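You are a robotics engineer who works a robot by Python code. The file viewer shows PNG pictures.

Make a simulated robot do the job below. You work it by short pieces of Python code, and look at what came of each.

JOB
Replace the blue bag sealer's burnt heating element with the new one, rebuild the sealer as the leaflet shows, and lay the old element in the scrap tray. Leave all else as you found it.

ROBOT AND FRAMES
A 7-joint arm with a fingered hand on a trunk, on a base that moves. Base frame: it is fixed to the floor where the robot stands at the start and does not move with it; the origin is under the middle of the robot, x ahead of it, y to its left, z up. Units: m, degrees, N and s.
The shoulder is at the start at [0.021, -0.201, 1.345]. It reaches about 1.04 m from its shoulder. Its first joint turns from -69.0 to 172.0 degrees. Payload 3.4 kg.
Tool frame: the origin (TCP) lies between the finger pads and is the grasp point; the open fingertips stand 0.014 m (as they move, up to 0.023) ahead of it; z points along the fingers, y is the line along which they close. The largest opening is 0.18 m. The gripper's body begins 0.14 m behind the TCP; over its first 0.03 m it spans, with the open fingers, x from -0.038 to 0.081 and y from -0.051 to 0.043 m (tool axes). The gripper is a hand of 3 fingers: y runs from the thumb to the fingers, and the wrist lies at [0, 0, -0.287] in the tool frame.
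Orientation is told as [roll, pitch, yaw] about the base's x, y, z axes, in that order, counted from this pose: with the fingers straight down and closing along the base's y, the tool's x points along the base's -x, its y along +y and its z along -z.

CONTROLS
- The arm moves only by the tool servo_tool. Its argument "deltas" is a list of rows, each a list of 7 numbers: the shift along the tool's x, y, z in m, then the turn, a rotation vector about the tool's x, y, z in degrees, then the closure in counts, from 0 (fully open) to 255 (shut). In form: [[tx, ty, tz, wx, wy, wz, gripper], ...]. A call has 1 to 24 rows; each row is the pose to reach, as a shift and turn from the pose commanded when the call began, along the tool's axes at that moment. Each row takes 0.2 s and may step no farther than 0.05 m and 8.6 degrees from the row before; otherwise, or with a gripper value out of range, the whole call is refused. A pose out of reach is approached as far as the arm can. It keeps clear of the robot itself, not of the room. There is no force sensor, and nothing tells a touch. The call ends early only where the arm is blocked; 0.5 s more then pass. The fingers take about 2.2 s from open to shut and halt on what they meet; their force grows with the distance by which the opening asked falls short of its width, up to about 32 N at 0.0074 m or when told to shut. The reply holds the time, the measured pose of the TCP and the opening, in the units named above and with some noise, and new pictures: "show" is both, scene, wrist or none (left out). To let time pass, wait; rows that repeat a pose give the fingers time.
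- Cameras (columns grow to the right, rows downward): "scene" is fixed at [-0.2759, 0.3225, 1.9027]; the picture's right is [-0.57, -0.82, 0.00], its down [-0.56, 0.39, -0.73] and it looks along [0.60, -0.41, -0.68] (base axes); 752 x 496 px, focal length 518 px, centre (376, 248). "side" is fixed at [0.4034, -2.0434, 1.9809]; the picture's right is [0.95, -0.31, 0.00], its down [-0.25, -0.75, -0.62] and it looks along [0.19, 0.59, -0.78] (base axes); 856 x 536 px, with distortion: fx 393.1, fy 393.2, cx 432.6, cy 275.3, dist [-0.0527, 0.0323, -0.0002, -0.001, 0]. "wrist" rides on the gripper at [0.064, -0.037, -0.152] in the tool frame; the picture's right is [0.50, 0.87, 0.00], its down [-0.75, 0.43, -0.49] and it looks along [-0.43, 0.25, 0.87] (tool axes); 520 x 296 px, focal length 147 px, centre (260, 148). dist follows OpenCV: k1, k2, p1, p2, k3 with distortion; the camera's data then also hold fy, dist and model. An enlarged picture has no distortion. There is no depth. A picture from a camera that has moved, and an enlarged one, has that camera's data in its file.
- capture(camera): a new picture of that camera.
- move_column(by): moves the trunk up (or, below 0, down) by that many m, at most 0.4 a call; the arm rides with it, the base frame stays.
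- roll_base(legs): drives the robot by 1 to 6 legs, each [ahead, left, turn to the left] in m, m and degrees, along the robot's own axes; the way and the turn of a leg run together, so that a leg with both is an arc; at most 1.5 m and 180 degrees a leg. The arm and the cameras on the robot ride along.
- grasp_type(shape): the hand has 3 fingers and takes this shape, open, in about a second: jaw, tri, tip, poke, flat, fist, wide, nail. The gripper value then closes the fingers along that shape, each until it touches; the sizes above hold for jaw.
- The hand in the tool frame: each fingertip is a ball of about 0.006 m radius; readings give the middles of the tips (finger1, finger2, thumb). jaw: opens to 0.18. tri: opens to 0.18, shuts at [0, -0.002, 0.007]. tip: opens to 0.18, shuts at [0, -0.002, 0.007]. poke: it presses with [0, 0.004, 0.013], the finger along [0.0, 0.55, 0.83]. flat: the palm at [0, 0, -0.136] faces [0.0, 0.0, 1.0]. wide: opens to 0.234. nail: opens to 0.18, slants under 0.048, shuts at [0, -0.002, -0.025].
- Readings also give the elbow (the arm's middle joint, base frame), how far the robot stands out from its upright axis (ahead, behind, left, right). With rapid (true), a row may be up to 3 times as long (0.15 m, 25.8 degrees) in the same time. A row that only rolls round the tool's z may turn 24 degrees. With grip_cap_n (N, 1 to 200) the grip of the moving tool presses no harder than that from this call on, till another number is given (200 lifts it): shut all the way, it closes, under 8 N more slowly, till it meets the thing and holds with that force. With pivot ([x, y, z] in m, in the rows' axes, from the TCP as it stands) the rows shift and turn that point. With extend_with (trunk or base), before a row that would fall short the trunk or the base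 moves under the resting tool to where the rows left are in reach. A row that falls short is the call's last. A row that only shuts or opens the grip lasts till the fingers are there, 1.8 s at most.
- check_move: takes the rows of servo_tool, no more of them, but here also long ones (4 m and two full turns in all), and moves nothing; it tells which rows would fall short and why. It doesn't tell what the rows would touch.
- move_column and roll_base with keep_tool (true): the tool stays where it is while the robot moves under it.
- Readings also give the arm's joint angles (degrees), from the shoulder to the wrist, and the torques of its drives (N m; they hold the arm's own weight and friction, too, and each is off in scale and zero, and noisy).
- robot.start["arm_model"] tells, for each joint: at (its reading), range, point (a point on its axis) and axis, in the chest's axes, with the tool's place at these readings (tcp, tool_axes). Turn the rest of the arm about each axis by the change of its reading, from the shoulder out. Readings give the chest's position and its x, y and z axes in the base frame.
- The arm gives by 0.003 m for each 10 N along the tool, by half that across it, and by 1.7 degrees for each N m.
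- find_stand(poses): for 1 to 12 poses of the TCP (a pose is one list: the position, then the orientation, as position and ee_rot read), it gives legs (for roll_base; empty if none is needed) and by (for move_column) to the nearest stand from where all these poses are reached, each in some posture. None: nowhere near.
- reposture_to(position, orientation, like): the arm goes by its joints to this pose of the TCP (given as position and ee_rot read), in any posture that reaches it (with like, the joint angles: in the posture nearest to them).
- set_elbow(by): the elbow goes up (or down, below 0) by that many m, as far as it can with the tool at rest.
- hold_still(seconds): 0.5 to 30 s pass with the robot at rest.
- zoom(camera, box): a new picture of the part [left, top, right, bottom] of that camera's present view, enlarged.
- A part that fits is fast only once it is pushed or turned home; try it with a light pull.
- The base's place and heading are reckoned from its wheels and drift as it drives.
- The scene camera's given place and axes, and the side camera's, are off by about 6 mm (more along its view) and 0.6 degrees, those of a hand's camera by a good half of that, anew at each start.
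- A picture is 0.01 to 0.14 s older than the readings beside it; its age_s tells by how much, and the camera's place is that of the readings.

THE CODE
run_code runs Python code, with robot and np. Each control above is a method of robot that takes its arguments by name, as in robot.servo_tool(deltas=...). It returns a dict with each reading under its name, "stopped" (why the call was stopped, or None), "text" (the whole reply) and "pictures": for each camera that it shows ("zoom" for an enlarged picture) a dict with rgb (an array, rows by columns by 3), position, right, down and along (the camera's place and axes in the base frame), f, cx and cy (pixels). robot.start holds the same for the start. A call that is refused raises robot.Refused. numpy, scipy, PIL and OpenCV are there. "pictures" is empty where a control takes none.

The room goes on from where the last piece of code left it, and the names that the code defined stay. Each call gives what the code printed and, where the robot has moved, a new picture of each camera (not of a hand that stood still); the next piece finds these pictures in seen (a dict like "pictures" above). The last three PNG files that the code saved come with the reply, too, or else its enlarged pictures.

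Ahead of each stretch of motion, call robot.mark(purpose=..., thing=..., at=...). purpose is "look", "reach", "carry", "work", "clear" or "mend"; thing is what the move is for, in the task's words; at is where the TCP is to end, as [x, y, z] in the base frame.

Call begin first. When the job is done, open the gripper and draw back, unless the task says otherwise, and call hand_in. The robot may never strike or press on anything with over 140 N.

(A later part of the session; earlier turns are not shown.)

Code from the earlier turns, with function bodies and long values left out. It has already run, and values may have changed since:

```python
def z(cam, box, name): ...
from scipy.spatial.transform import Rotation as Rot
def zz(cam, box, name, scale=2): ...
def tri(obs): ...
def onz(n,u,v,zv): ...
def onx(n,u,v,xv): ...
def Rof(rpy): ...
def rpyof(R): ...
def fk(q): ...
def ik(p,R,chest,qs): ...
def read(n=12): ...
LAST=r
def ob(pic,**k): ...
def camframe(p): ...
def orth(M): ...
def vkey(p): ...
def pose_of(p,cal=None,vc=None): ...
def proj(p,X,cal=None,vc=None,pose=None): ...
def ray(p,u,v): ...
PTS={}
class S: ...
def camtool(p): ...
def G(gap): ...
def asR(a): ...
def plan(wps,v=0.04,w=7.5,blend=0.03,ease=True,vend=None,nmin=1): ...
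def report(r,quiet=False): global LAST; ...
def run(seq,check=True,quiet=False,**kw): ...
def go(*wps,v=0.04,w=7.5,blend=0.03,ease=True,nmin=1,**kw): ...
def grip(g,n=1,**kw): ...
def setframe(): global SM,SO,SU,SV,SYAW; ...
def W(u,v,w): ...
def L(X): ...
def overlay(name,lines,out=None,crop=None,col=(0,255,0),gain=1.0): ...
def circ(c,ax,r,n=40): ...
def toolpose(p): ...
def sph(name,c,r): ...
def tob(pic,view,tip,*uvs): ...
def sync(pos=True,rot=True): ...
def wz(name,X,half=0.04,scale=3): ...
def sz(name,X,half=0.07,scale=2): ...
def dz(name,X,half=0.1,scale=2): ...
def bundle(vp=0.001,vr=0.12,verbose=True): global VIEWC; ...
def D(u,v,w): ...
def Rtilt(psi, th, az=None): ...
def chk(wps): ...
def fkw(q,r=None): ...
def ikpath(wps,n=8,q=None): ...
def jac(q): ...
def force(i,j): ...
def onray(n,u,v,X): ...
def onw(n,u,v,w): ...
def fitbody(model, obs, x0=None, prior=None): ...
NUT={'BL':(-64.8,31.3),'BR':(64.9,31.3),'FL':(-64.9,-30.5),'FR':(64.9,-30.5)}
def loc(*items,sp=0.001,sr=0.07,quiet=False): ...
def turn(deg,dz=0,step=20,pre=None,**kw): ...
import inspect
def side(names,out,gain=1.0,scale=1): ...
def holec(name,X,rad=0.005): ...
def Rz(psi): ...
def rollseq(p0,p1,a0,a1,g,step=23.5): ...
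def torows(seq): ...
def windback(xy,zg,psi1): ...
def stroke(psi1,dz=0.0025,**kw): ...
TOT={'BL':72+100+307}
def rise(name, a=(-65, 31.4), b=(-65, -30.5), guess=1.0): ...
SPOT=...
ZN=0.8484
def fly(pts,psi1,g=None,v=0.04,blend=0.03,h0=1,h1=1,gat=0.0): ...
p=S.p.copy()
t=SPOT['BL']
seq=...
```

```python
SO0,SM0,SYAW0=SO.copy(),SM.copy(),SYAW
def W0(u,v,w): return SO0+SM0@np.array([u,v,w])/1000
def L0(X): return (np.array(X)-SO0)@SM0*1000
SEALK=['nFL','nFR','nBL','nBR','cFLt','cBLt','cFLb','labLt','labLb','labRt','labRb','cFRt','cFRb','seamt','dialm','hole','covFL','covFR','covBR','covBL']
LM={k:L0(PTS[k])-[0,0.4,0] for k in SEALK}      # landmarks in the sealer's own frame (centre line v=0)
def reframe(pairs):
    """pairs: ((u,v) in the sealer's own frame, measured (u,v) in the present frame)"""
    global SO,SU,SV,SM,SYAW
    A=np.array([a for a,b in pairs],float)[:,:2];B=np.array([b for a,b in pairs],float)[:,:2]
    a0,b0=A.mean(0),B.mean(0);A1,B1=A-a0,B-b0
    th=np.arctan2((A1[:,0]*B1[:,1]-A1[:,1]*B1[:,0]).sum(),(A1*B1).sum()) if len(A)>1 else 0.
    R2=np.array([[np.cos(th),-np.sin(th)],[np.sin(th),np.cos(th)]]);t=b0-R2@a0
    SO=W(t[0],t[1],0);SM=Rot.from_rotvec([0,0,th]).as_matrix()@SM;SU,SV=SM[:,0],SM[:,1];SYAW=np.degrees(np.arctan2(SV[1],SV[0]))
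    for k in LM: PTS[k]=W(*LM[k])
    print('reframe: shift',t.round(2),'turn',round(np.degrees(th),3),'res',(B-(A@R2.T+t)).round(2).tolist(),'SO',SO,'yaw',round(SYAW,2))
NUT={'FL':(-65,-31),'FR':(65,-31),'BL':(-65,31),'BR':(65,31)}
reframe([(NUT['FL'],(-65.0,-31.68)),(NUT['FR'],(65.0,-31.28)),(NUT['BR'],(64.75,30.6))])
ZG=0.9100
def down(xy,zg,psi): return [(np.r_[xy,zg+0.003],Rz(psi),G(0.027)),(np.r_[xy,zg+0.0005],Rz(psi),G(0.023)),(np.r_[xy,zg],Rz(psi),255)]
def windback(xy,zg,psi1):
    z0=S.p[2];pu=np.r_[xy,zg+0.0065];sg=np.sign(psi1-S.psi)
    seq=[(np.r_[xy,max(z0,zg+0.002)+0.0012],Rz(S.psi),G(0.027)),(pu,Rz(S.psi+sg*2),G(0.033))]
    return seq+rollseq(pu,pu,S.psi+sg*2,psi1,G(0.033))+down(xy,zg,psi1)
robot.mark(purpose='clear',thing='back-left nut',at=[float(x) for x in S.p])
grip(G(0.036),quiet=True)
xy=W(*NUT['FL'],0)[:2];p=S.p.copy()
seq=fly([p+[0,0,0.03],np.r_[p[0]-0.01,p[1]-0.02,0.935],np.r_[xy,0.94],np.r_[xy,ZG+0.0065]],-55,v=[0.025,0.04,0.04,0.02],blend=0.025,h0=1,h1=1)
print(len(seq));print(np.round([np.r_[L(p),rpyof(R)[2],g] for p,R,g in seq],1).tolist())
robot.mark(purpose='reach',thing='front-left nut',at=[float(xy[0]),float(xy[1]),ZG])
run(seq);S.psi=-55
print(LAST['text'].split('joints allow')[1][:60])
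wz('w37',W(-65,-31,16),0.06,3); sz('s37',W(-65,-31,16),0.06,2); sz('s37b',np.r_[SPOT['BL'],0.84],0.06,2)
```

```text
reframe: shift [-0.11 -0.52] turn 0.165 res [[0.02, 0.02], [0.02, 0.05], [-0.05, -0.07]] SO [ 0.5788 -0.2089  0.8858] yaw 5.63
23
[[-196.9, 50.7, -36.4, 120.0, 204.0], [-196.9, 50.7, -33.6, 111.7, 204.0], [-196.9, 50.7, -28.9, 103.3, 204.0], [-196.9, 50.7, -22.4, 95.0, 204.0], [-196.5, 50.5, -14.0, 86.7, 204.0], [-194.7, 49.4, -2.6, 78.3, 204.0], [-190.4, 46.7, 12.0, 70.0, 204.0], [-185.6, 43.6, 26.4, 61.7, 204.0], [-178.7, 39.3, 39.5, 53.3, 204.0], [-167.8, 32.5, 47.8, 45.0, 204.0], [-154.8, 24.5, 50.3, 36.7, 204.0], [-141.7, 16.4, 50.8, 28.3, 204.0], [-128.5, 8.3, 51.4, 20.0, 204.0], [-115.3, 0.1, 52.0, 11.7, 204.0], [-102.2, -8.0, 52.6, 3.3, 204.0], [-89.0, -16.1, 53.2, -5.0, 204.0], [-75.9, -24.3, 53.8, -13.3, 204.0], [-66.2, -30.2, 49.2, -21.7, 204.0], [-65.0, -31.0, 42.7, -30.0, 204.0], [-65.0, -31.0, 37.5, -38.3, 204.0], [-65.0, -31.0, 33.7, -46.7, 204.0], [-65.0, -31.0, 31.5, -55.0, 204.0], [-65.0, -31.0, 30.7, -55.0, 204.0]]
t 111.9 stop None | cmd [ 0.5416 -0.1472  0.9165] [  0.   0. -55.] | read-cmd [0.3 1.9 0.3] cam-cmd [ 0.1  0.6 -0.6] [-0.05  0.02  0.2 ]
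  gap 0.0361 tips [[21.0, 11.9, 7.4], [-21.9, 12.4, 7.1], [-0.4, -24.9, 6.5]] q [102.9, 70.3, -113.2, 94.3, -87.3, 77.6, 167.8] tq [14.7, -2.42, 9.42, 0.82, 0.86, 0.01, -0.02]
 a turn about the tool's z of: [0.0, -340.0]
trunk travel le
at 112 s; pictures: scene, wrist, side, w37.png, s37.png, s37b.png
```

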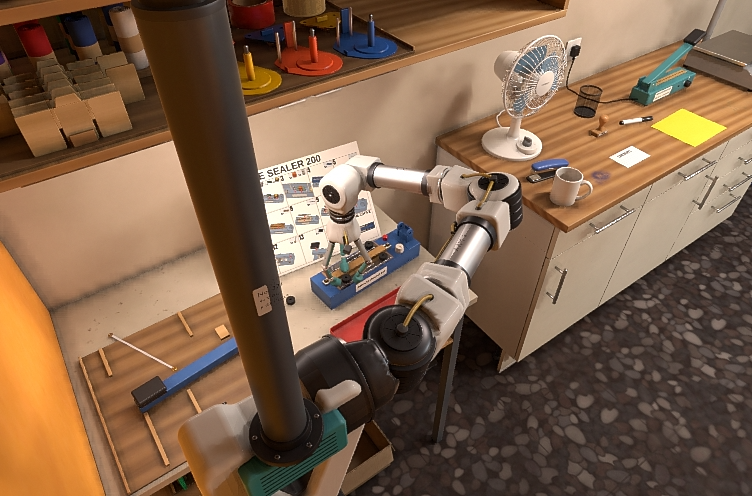

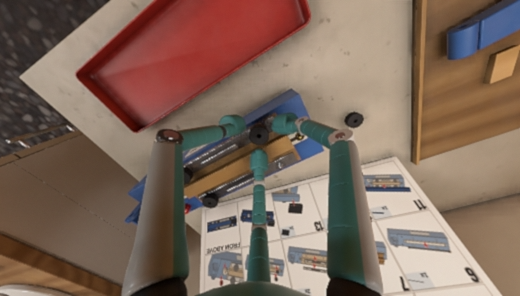

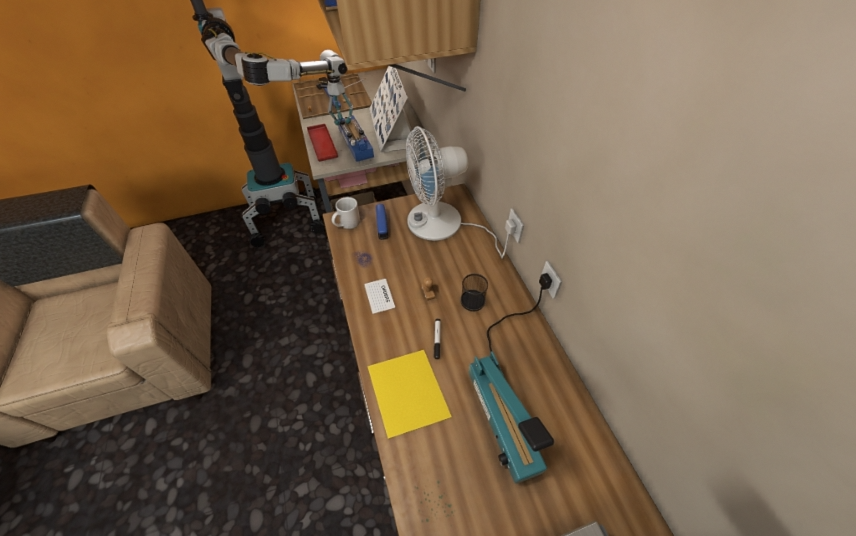

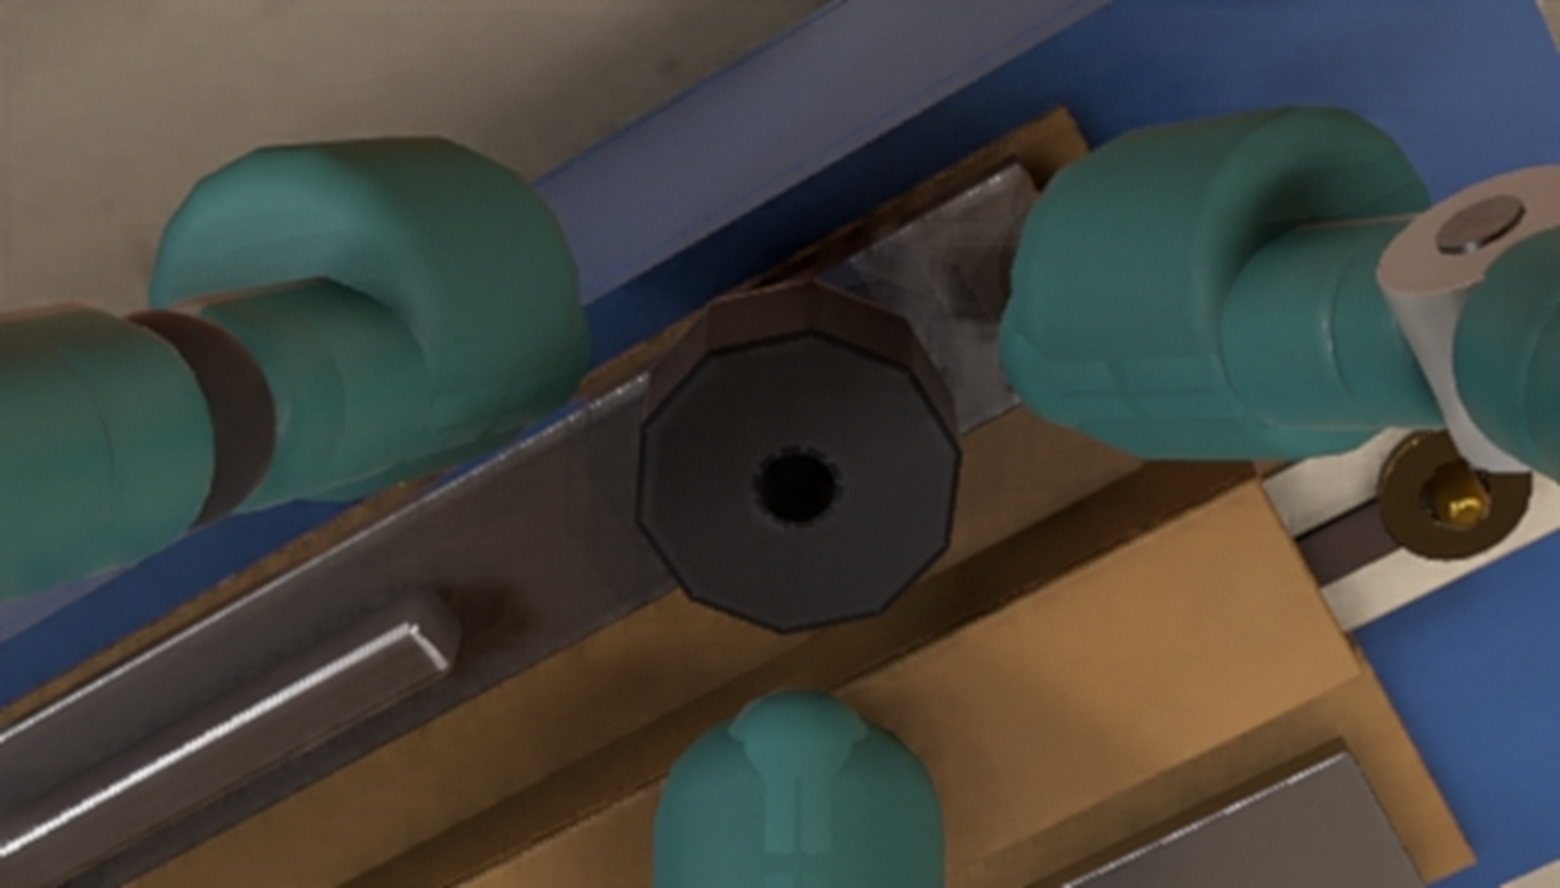

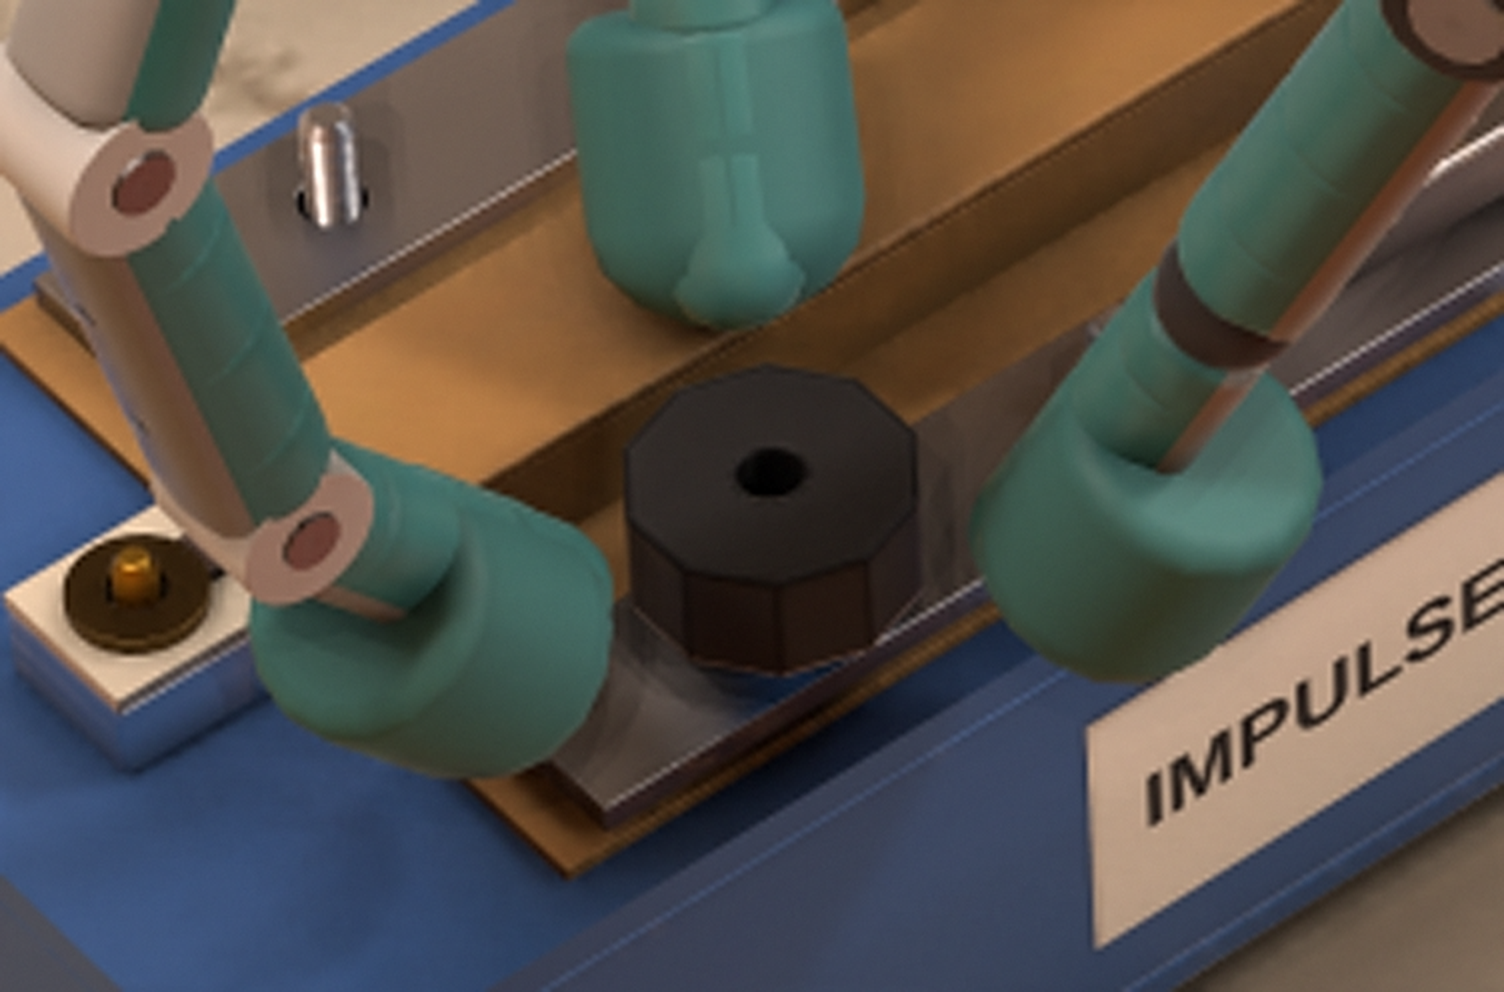

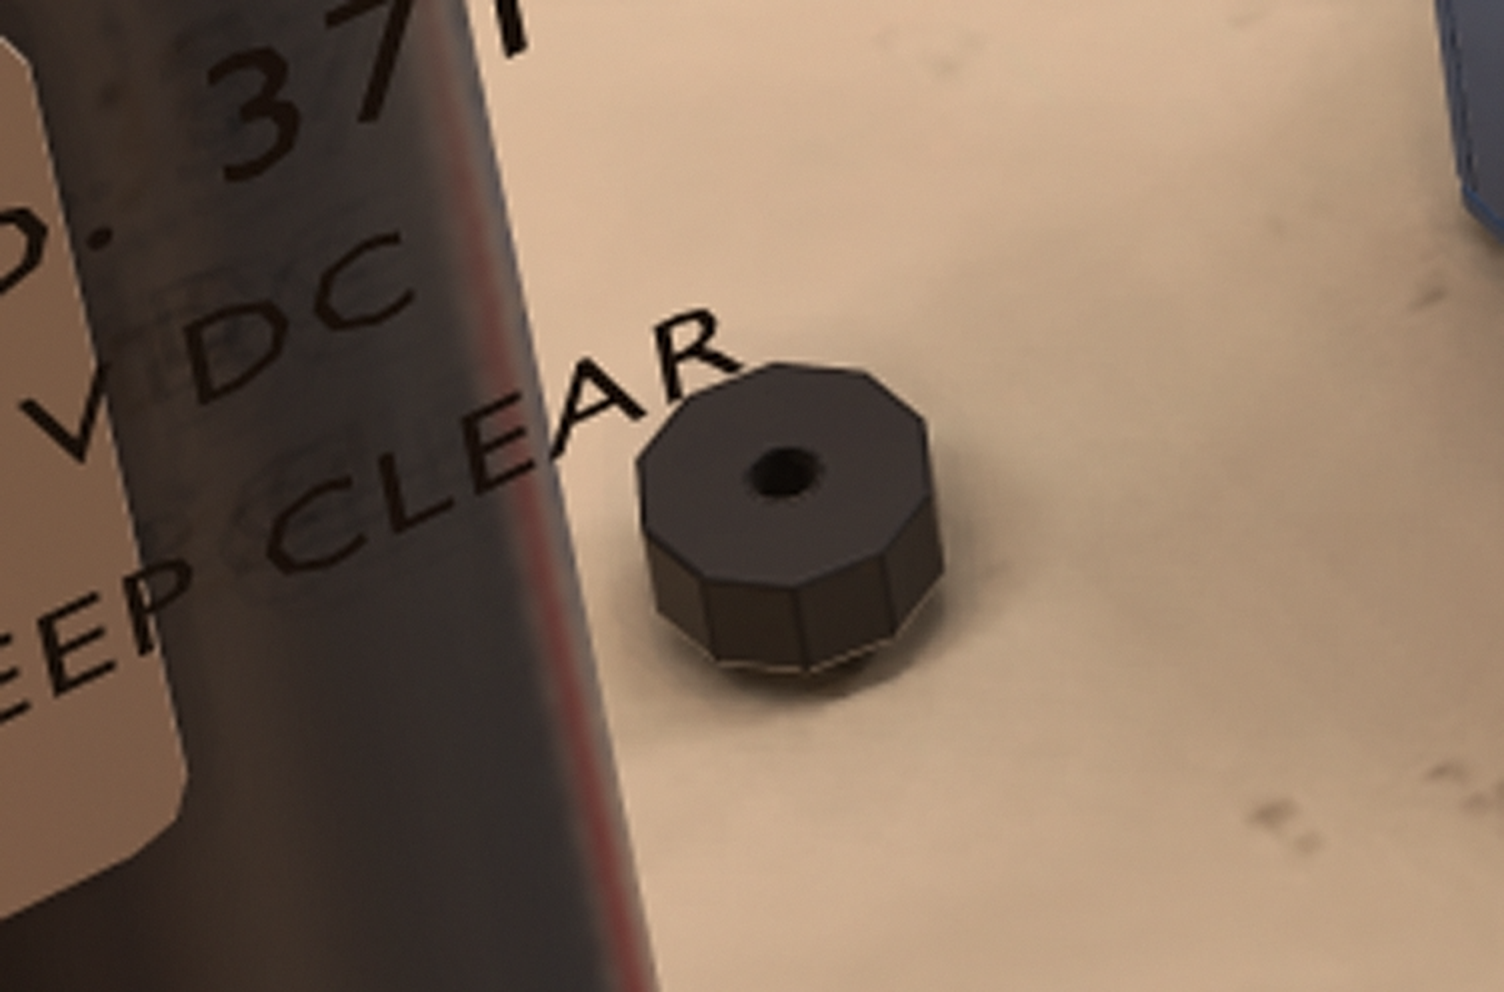

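```python
def nuth(k,guess=0,name='sn'):
    a=np.array(NUT[k],float);sz(name,W(*a,16),0.06,2)
    c=holec(name,W(*a,21.2+guess));ws=np.arange(19,34,0.02);e=[np.linalg.norm(onw(name,*c,w)[:2]-a) for w in ws]
    i=int(np.argmin(e));return round(float(ws[i]-21.2),2),round(float(e[i]),2)
H0={}
H0['FL']=nuth('FL')[0];print(H0)
robot.mark(purpose='work',thing='front-left nut',at=[float(xy[0]),float(xy[1]),ZG])
run(down(xy,ZG,-55),grip_cap_n=16);I2=len(S.log)-1
stroke(276,dz=0.0008);TOT['FL']=331
print(force(I2,-1)[0],nuth('FL',0.6,'s38'))
wz('w38',W(-65,-31,16),0.05,3)
```

```text
{'FL': -0.02}
t 113.4 stop None | cmd [ 0.5416 -0.1472  0.91  ] [  0.   0. -55.] | read-cmd [ 0.9  1.8 -0.8] cam-cmd [-0.5  0.4  0.1] [0.03 0.17 0.36]
  gap 0.0246 tips [[13.5, 6.8, 7.4], [-14.0, 8.4, 6.3], [0.2, -14.6, 6.3]] q [102.2, 70.2, -113.3, 94.1, -87.5, 76.8, 167.6] tq [14.71, -1.93, 9.06, -0.14, 0.68, 0.08, -0.08]
t 117.0 stop None | cmd [ 0.5416 -0.1472  0.9108] [  0.   0. -84.] | read-cmd [-0.8  2.3 -0.9] cam-cmd [-1.1 -0.5 -0.5] [0.04 0.12 0.19]
  gap 0.0249 tips [[12.8, 8.5, 6.6], [-14.0, 8.4, 6.3], [0.2, -14.6, 6.3]] q [99.6, 70.6, -110.0, 94.1, -88.3, 77.6, -163.3] tq [14.52, -1.71, 9.21, -0.47, 0.35, 0.11, -0.11]
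[ 0.9  0.3 -0.3] (0.68, 0.02)
at 117 s; pictures: scene, wrist, side, sn.png, s38.png, w38.png
```

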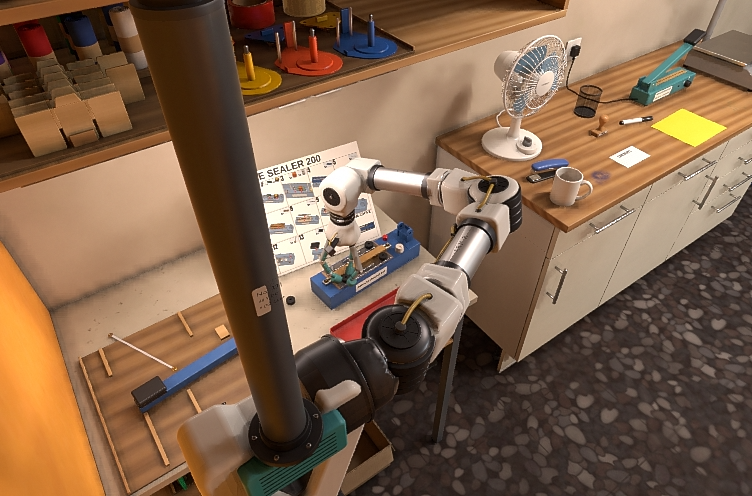

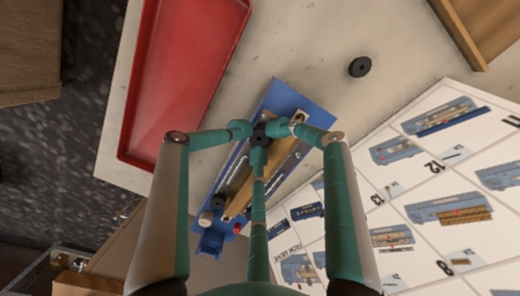

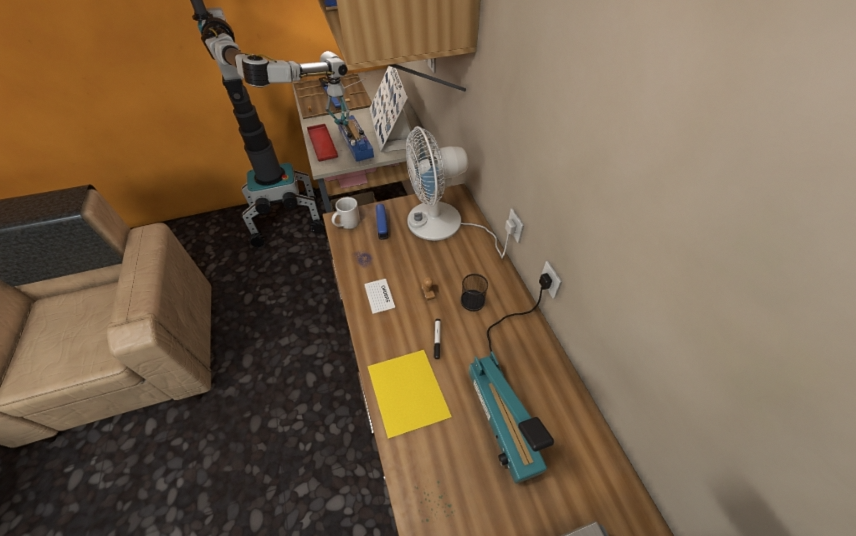

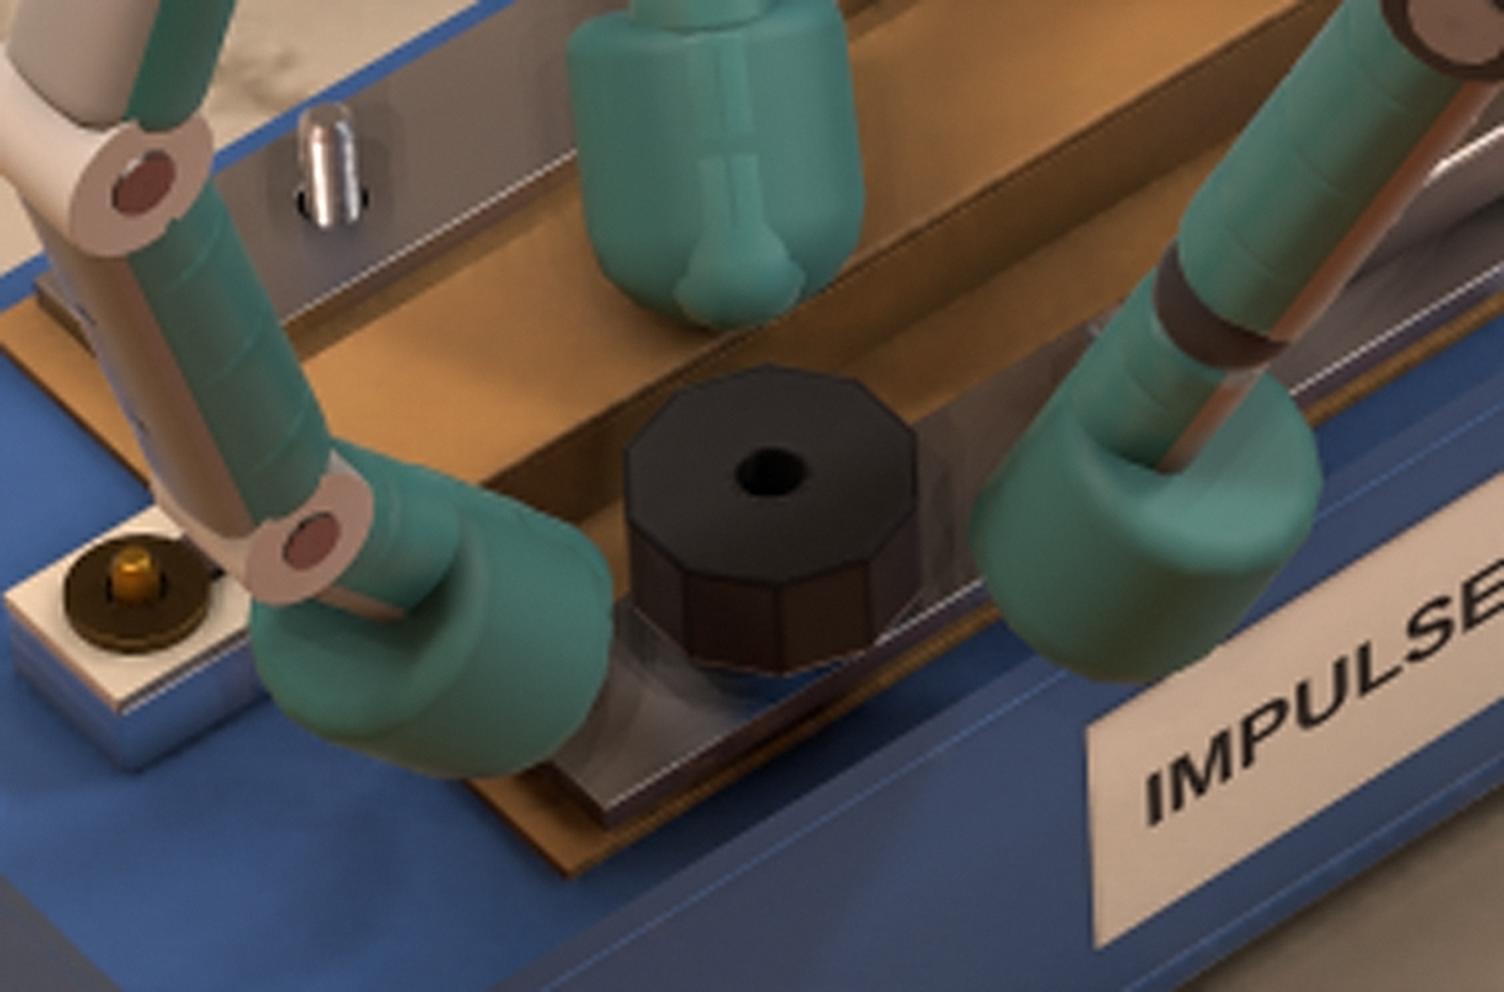

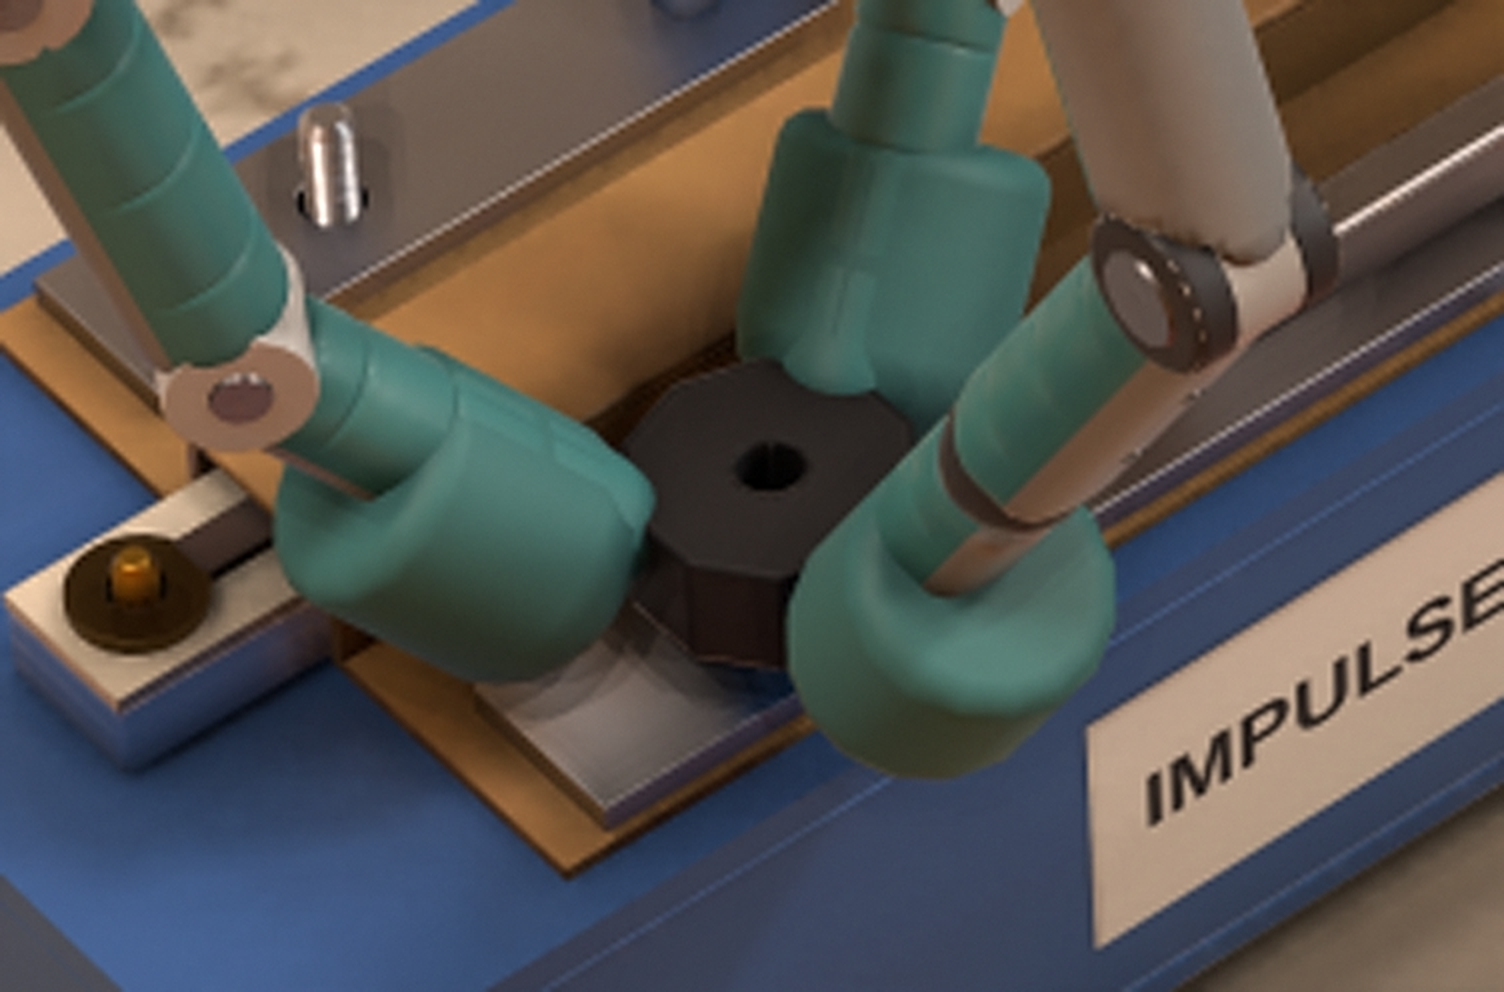

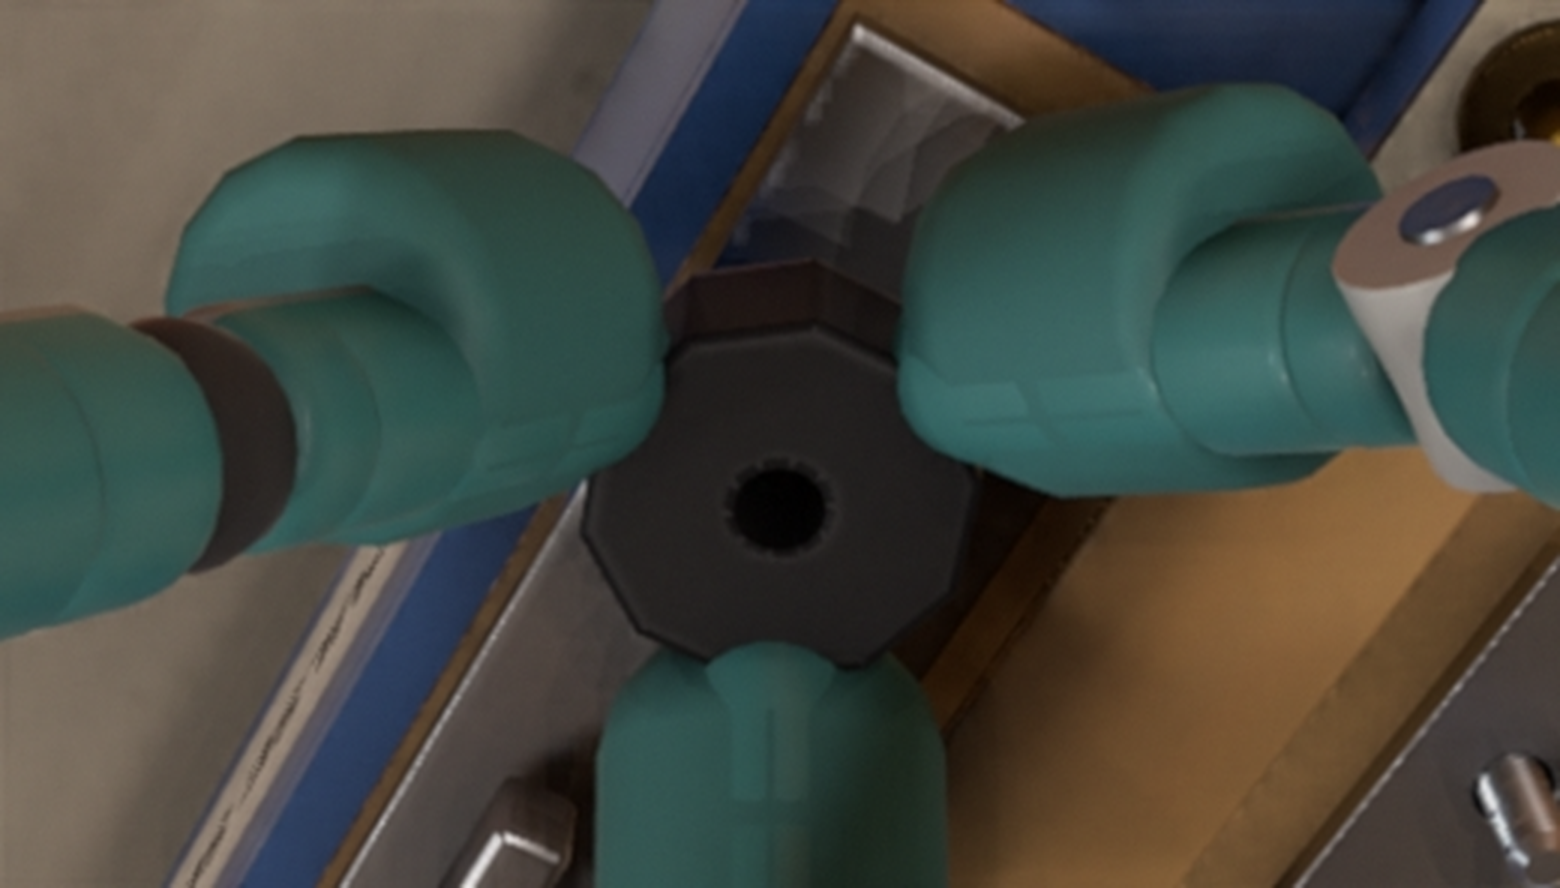

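```python
def unscrew(k,xy,h,a0,a1,n,last=True):
    for i in range(n):
        zg=ZG+h/1000-0.0004;fin=last and i==n-1
        robot.mark(purpose='work',thing=NAME[k],at=[float(xy[0]),float(xy[1]),zg])
        run(windback(xy,zg-(0.0008 if fin else 0),a0),quiet=True);S.psi=a0;I2=len(S.log)-1
        stroke(a1,dz=0.003 if fin else 0.0008,quiet=not fin);TOT[k]+=a1-a0
        h1,e=nuth(k,h+(2.5 if fin else 0.7),'sn');print(k,TOT[k],h1,e,force(I2,-1)[0],LAST['finger_gap'],LAST['joint angles'][6])
        dh=h1-h;h=h1
        if dh>1.2 or dh<0.35: break
    return h
NAME={'FL':'front-left nut','FR':'front-right nut','BL':'back-left nut','BR':'back-right nut'}
h=unscrew('FL',xy,0.68,-54,277,3)
wz('w39',W(-65,-31,16),0.05,3)
```

```text
FL 662 1.4 0.06 [-1.7 -1.6 -0.6] 0.0274 -164.1
FL 993 2.14 0.07 [0.3 1.7 0.4] 0.0267 -164.4
t 140.7 stop None | cmd [ 0.5416 -0.1472  0.9139] [  0.   0. -83.] | read-cmd [-0.6  1.2 -0.6] cam-cmd [ 1.6  0.1 -0.7] [-0.11 -0.06  0.49]
  gap 0.0275 tips [[13.0, 6.5, 5.5], [-14.1, 8.8, 5.6], [-0.1, -14.4, 5.2]] q [100.7, 70.6, -110.7, 94.4, -88.2, 77.8, -164.4] tq [14.45, -1.2, 9.17, -0.05, 0.75, 0.42, -0.07]
FL 1324 5.4 0.56 [-0.1 -1.7  0.8] 0.0275 -164.4
at 141 s; pictures: scene, wrist, side, sn.png, w39.png
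```

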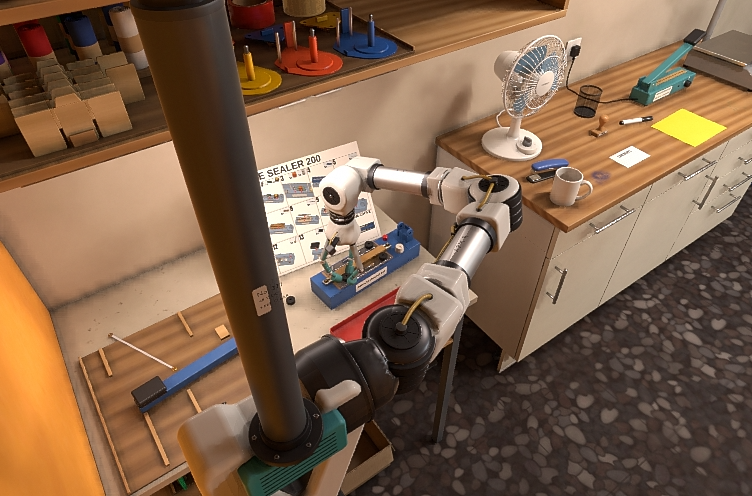

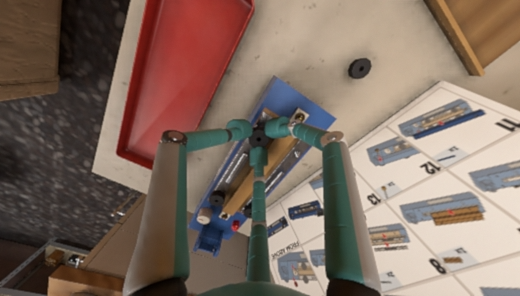

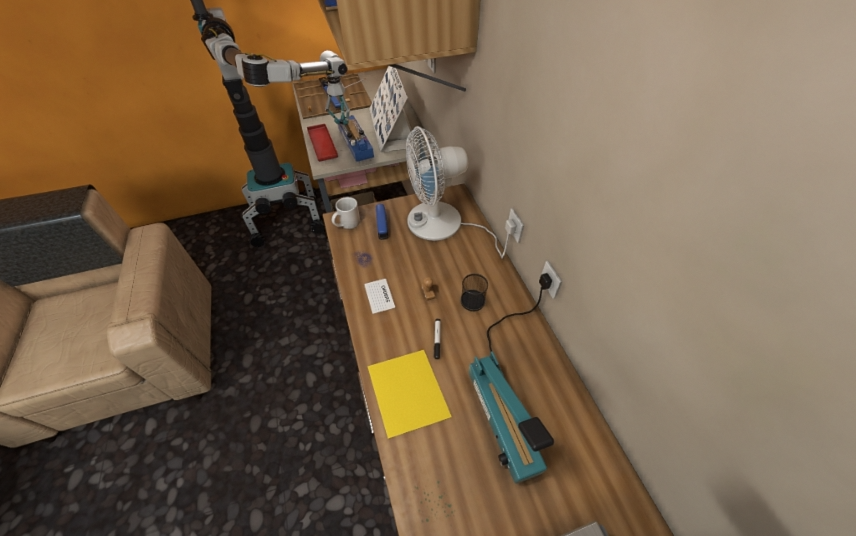

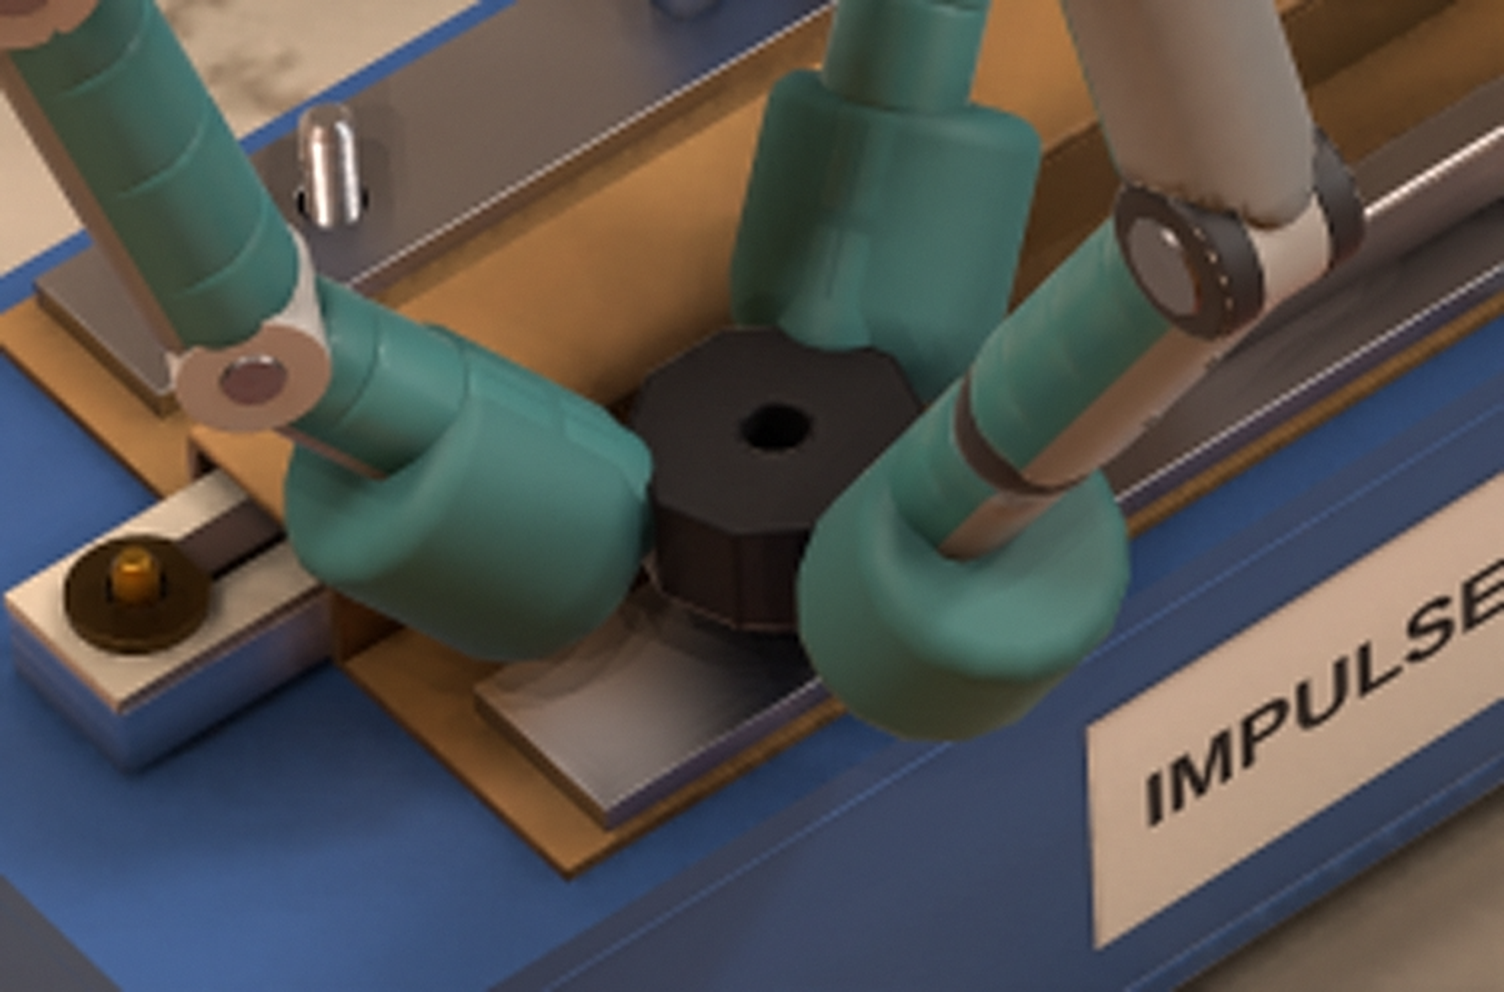

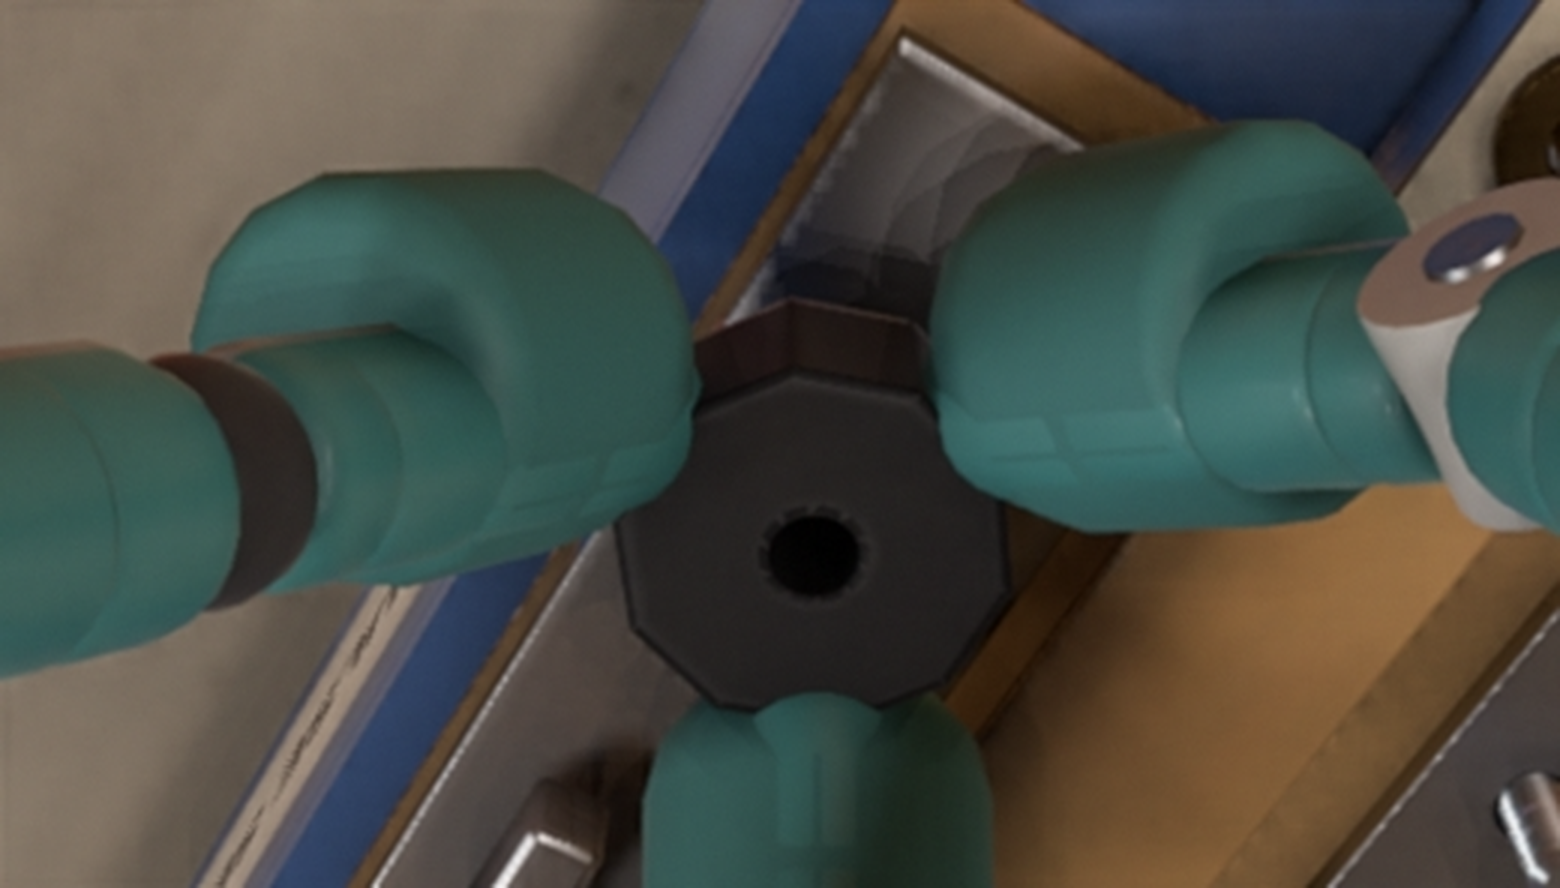

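```python
def carry_nut(k,psi1):
    p=S.p.copy();t=SPOT[k];d=t-p[:2];d/=np.linalg.norm(d)
    seq=fly([p+[0,0,0.030],np.r_[t-0.02*d,0.938],np.r_[t,0.875],np.r_[t,ZN]],psi1,v=[0.016,0.04,0.035,0.018],blend=0.025,h0=1,h1=2)
    robot.mark(purpose='carry',thing=NAME[k],at=[float(t[0]),float(t[1]),ZN])
    run(seq);S.psi=psi1
    robot.mark(purpose='clear',thing=NAME[k],at=[float(x) for x in S.p])
    grip(G(0.036),quiet=True)
def reach_seq(k,psi1):
    xy=W(*NUT[k],0)[:2];p=S.p.copy();d=xy-p[:2];d/=np.linalg.norm(d)
    return xy,fly([p+[0,0,0.03],np.r_[p[:2]+0.02*d,0.938],np.r_[xy,0.942],np.r_[xy,ZG+0.0065]],psi1,v=[0.025,0.04,0.04,0.02],blend=0.025,h0=1,h1=1)
carry_nut('FL',115)
for a in (-70,-67,-64,-61,-58,-55):
    xy,seq=reach_seq('FR',a);c=robot.check_move(deltas=torows(seq[:24]))['text'];print(a,len(seq),c[:100])
sz('s40',np.r_[0.58,-0.008,0.84],0.08,2)
```

```text
t 145.5 stop None | cmd [ 0.565  -0.008   0.8484] [  0.   0. 115.] | read-cmd [-1.4  1.3 -0.8] cam-cmd [-0.4  0.6 -0.6] [0.1  0.23 0.32]
  gap 0.0262 tips [[13.0, 6.5, 5.5], [-14.1, 8.8, 5.6], [-0.1, -14.4, 5.2]] q [95.4, 53.0, -114.1, 94.2, -89.4, 69.1, 15.4] tq [18.61, 0.12, 8.66, 1.11, 0.84, 0.01, -0.06]
-70 24 every row is in reach
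fingertips at the last pose, as now bent (base frame): [[0.56, -0.252, 0.909],
-67 24 every row is in reach
fingertips at the last pose, as now bent (base frame): [[0.558, -0.252, 0.909]
-64 24 every row is in reach
fingertips at the last pose, as now bent (base frame): [[0.557, -0.252, 0.909]
-61 23 every row is in reach
fingertips at the last pose, as now bent (base frame): [[0.556, -0.252, 0.909]
-58 23 every row is in reach
fingertips at the last pose, as now bent (base frame): [[0.555, -0.252, 0.909]
-55 23 every row is in reach
fingertips at the last pose, as now bent (base frame): [[0.553, -0.252, 0.909]
at 147 s; pictures: scene, wrist, side, s40.png
```

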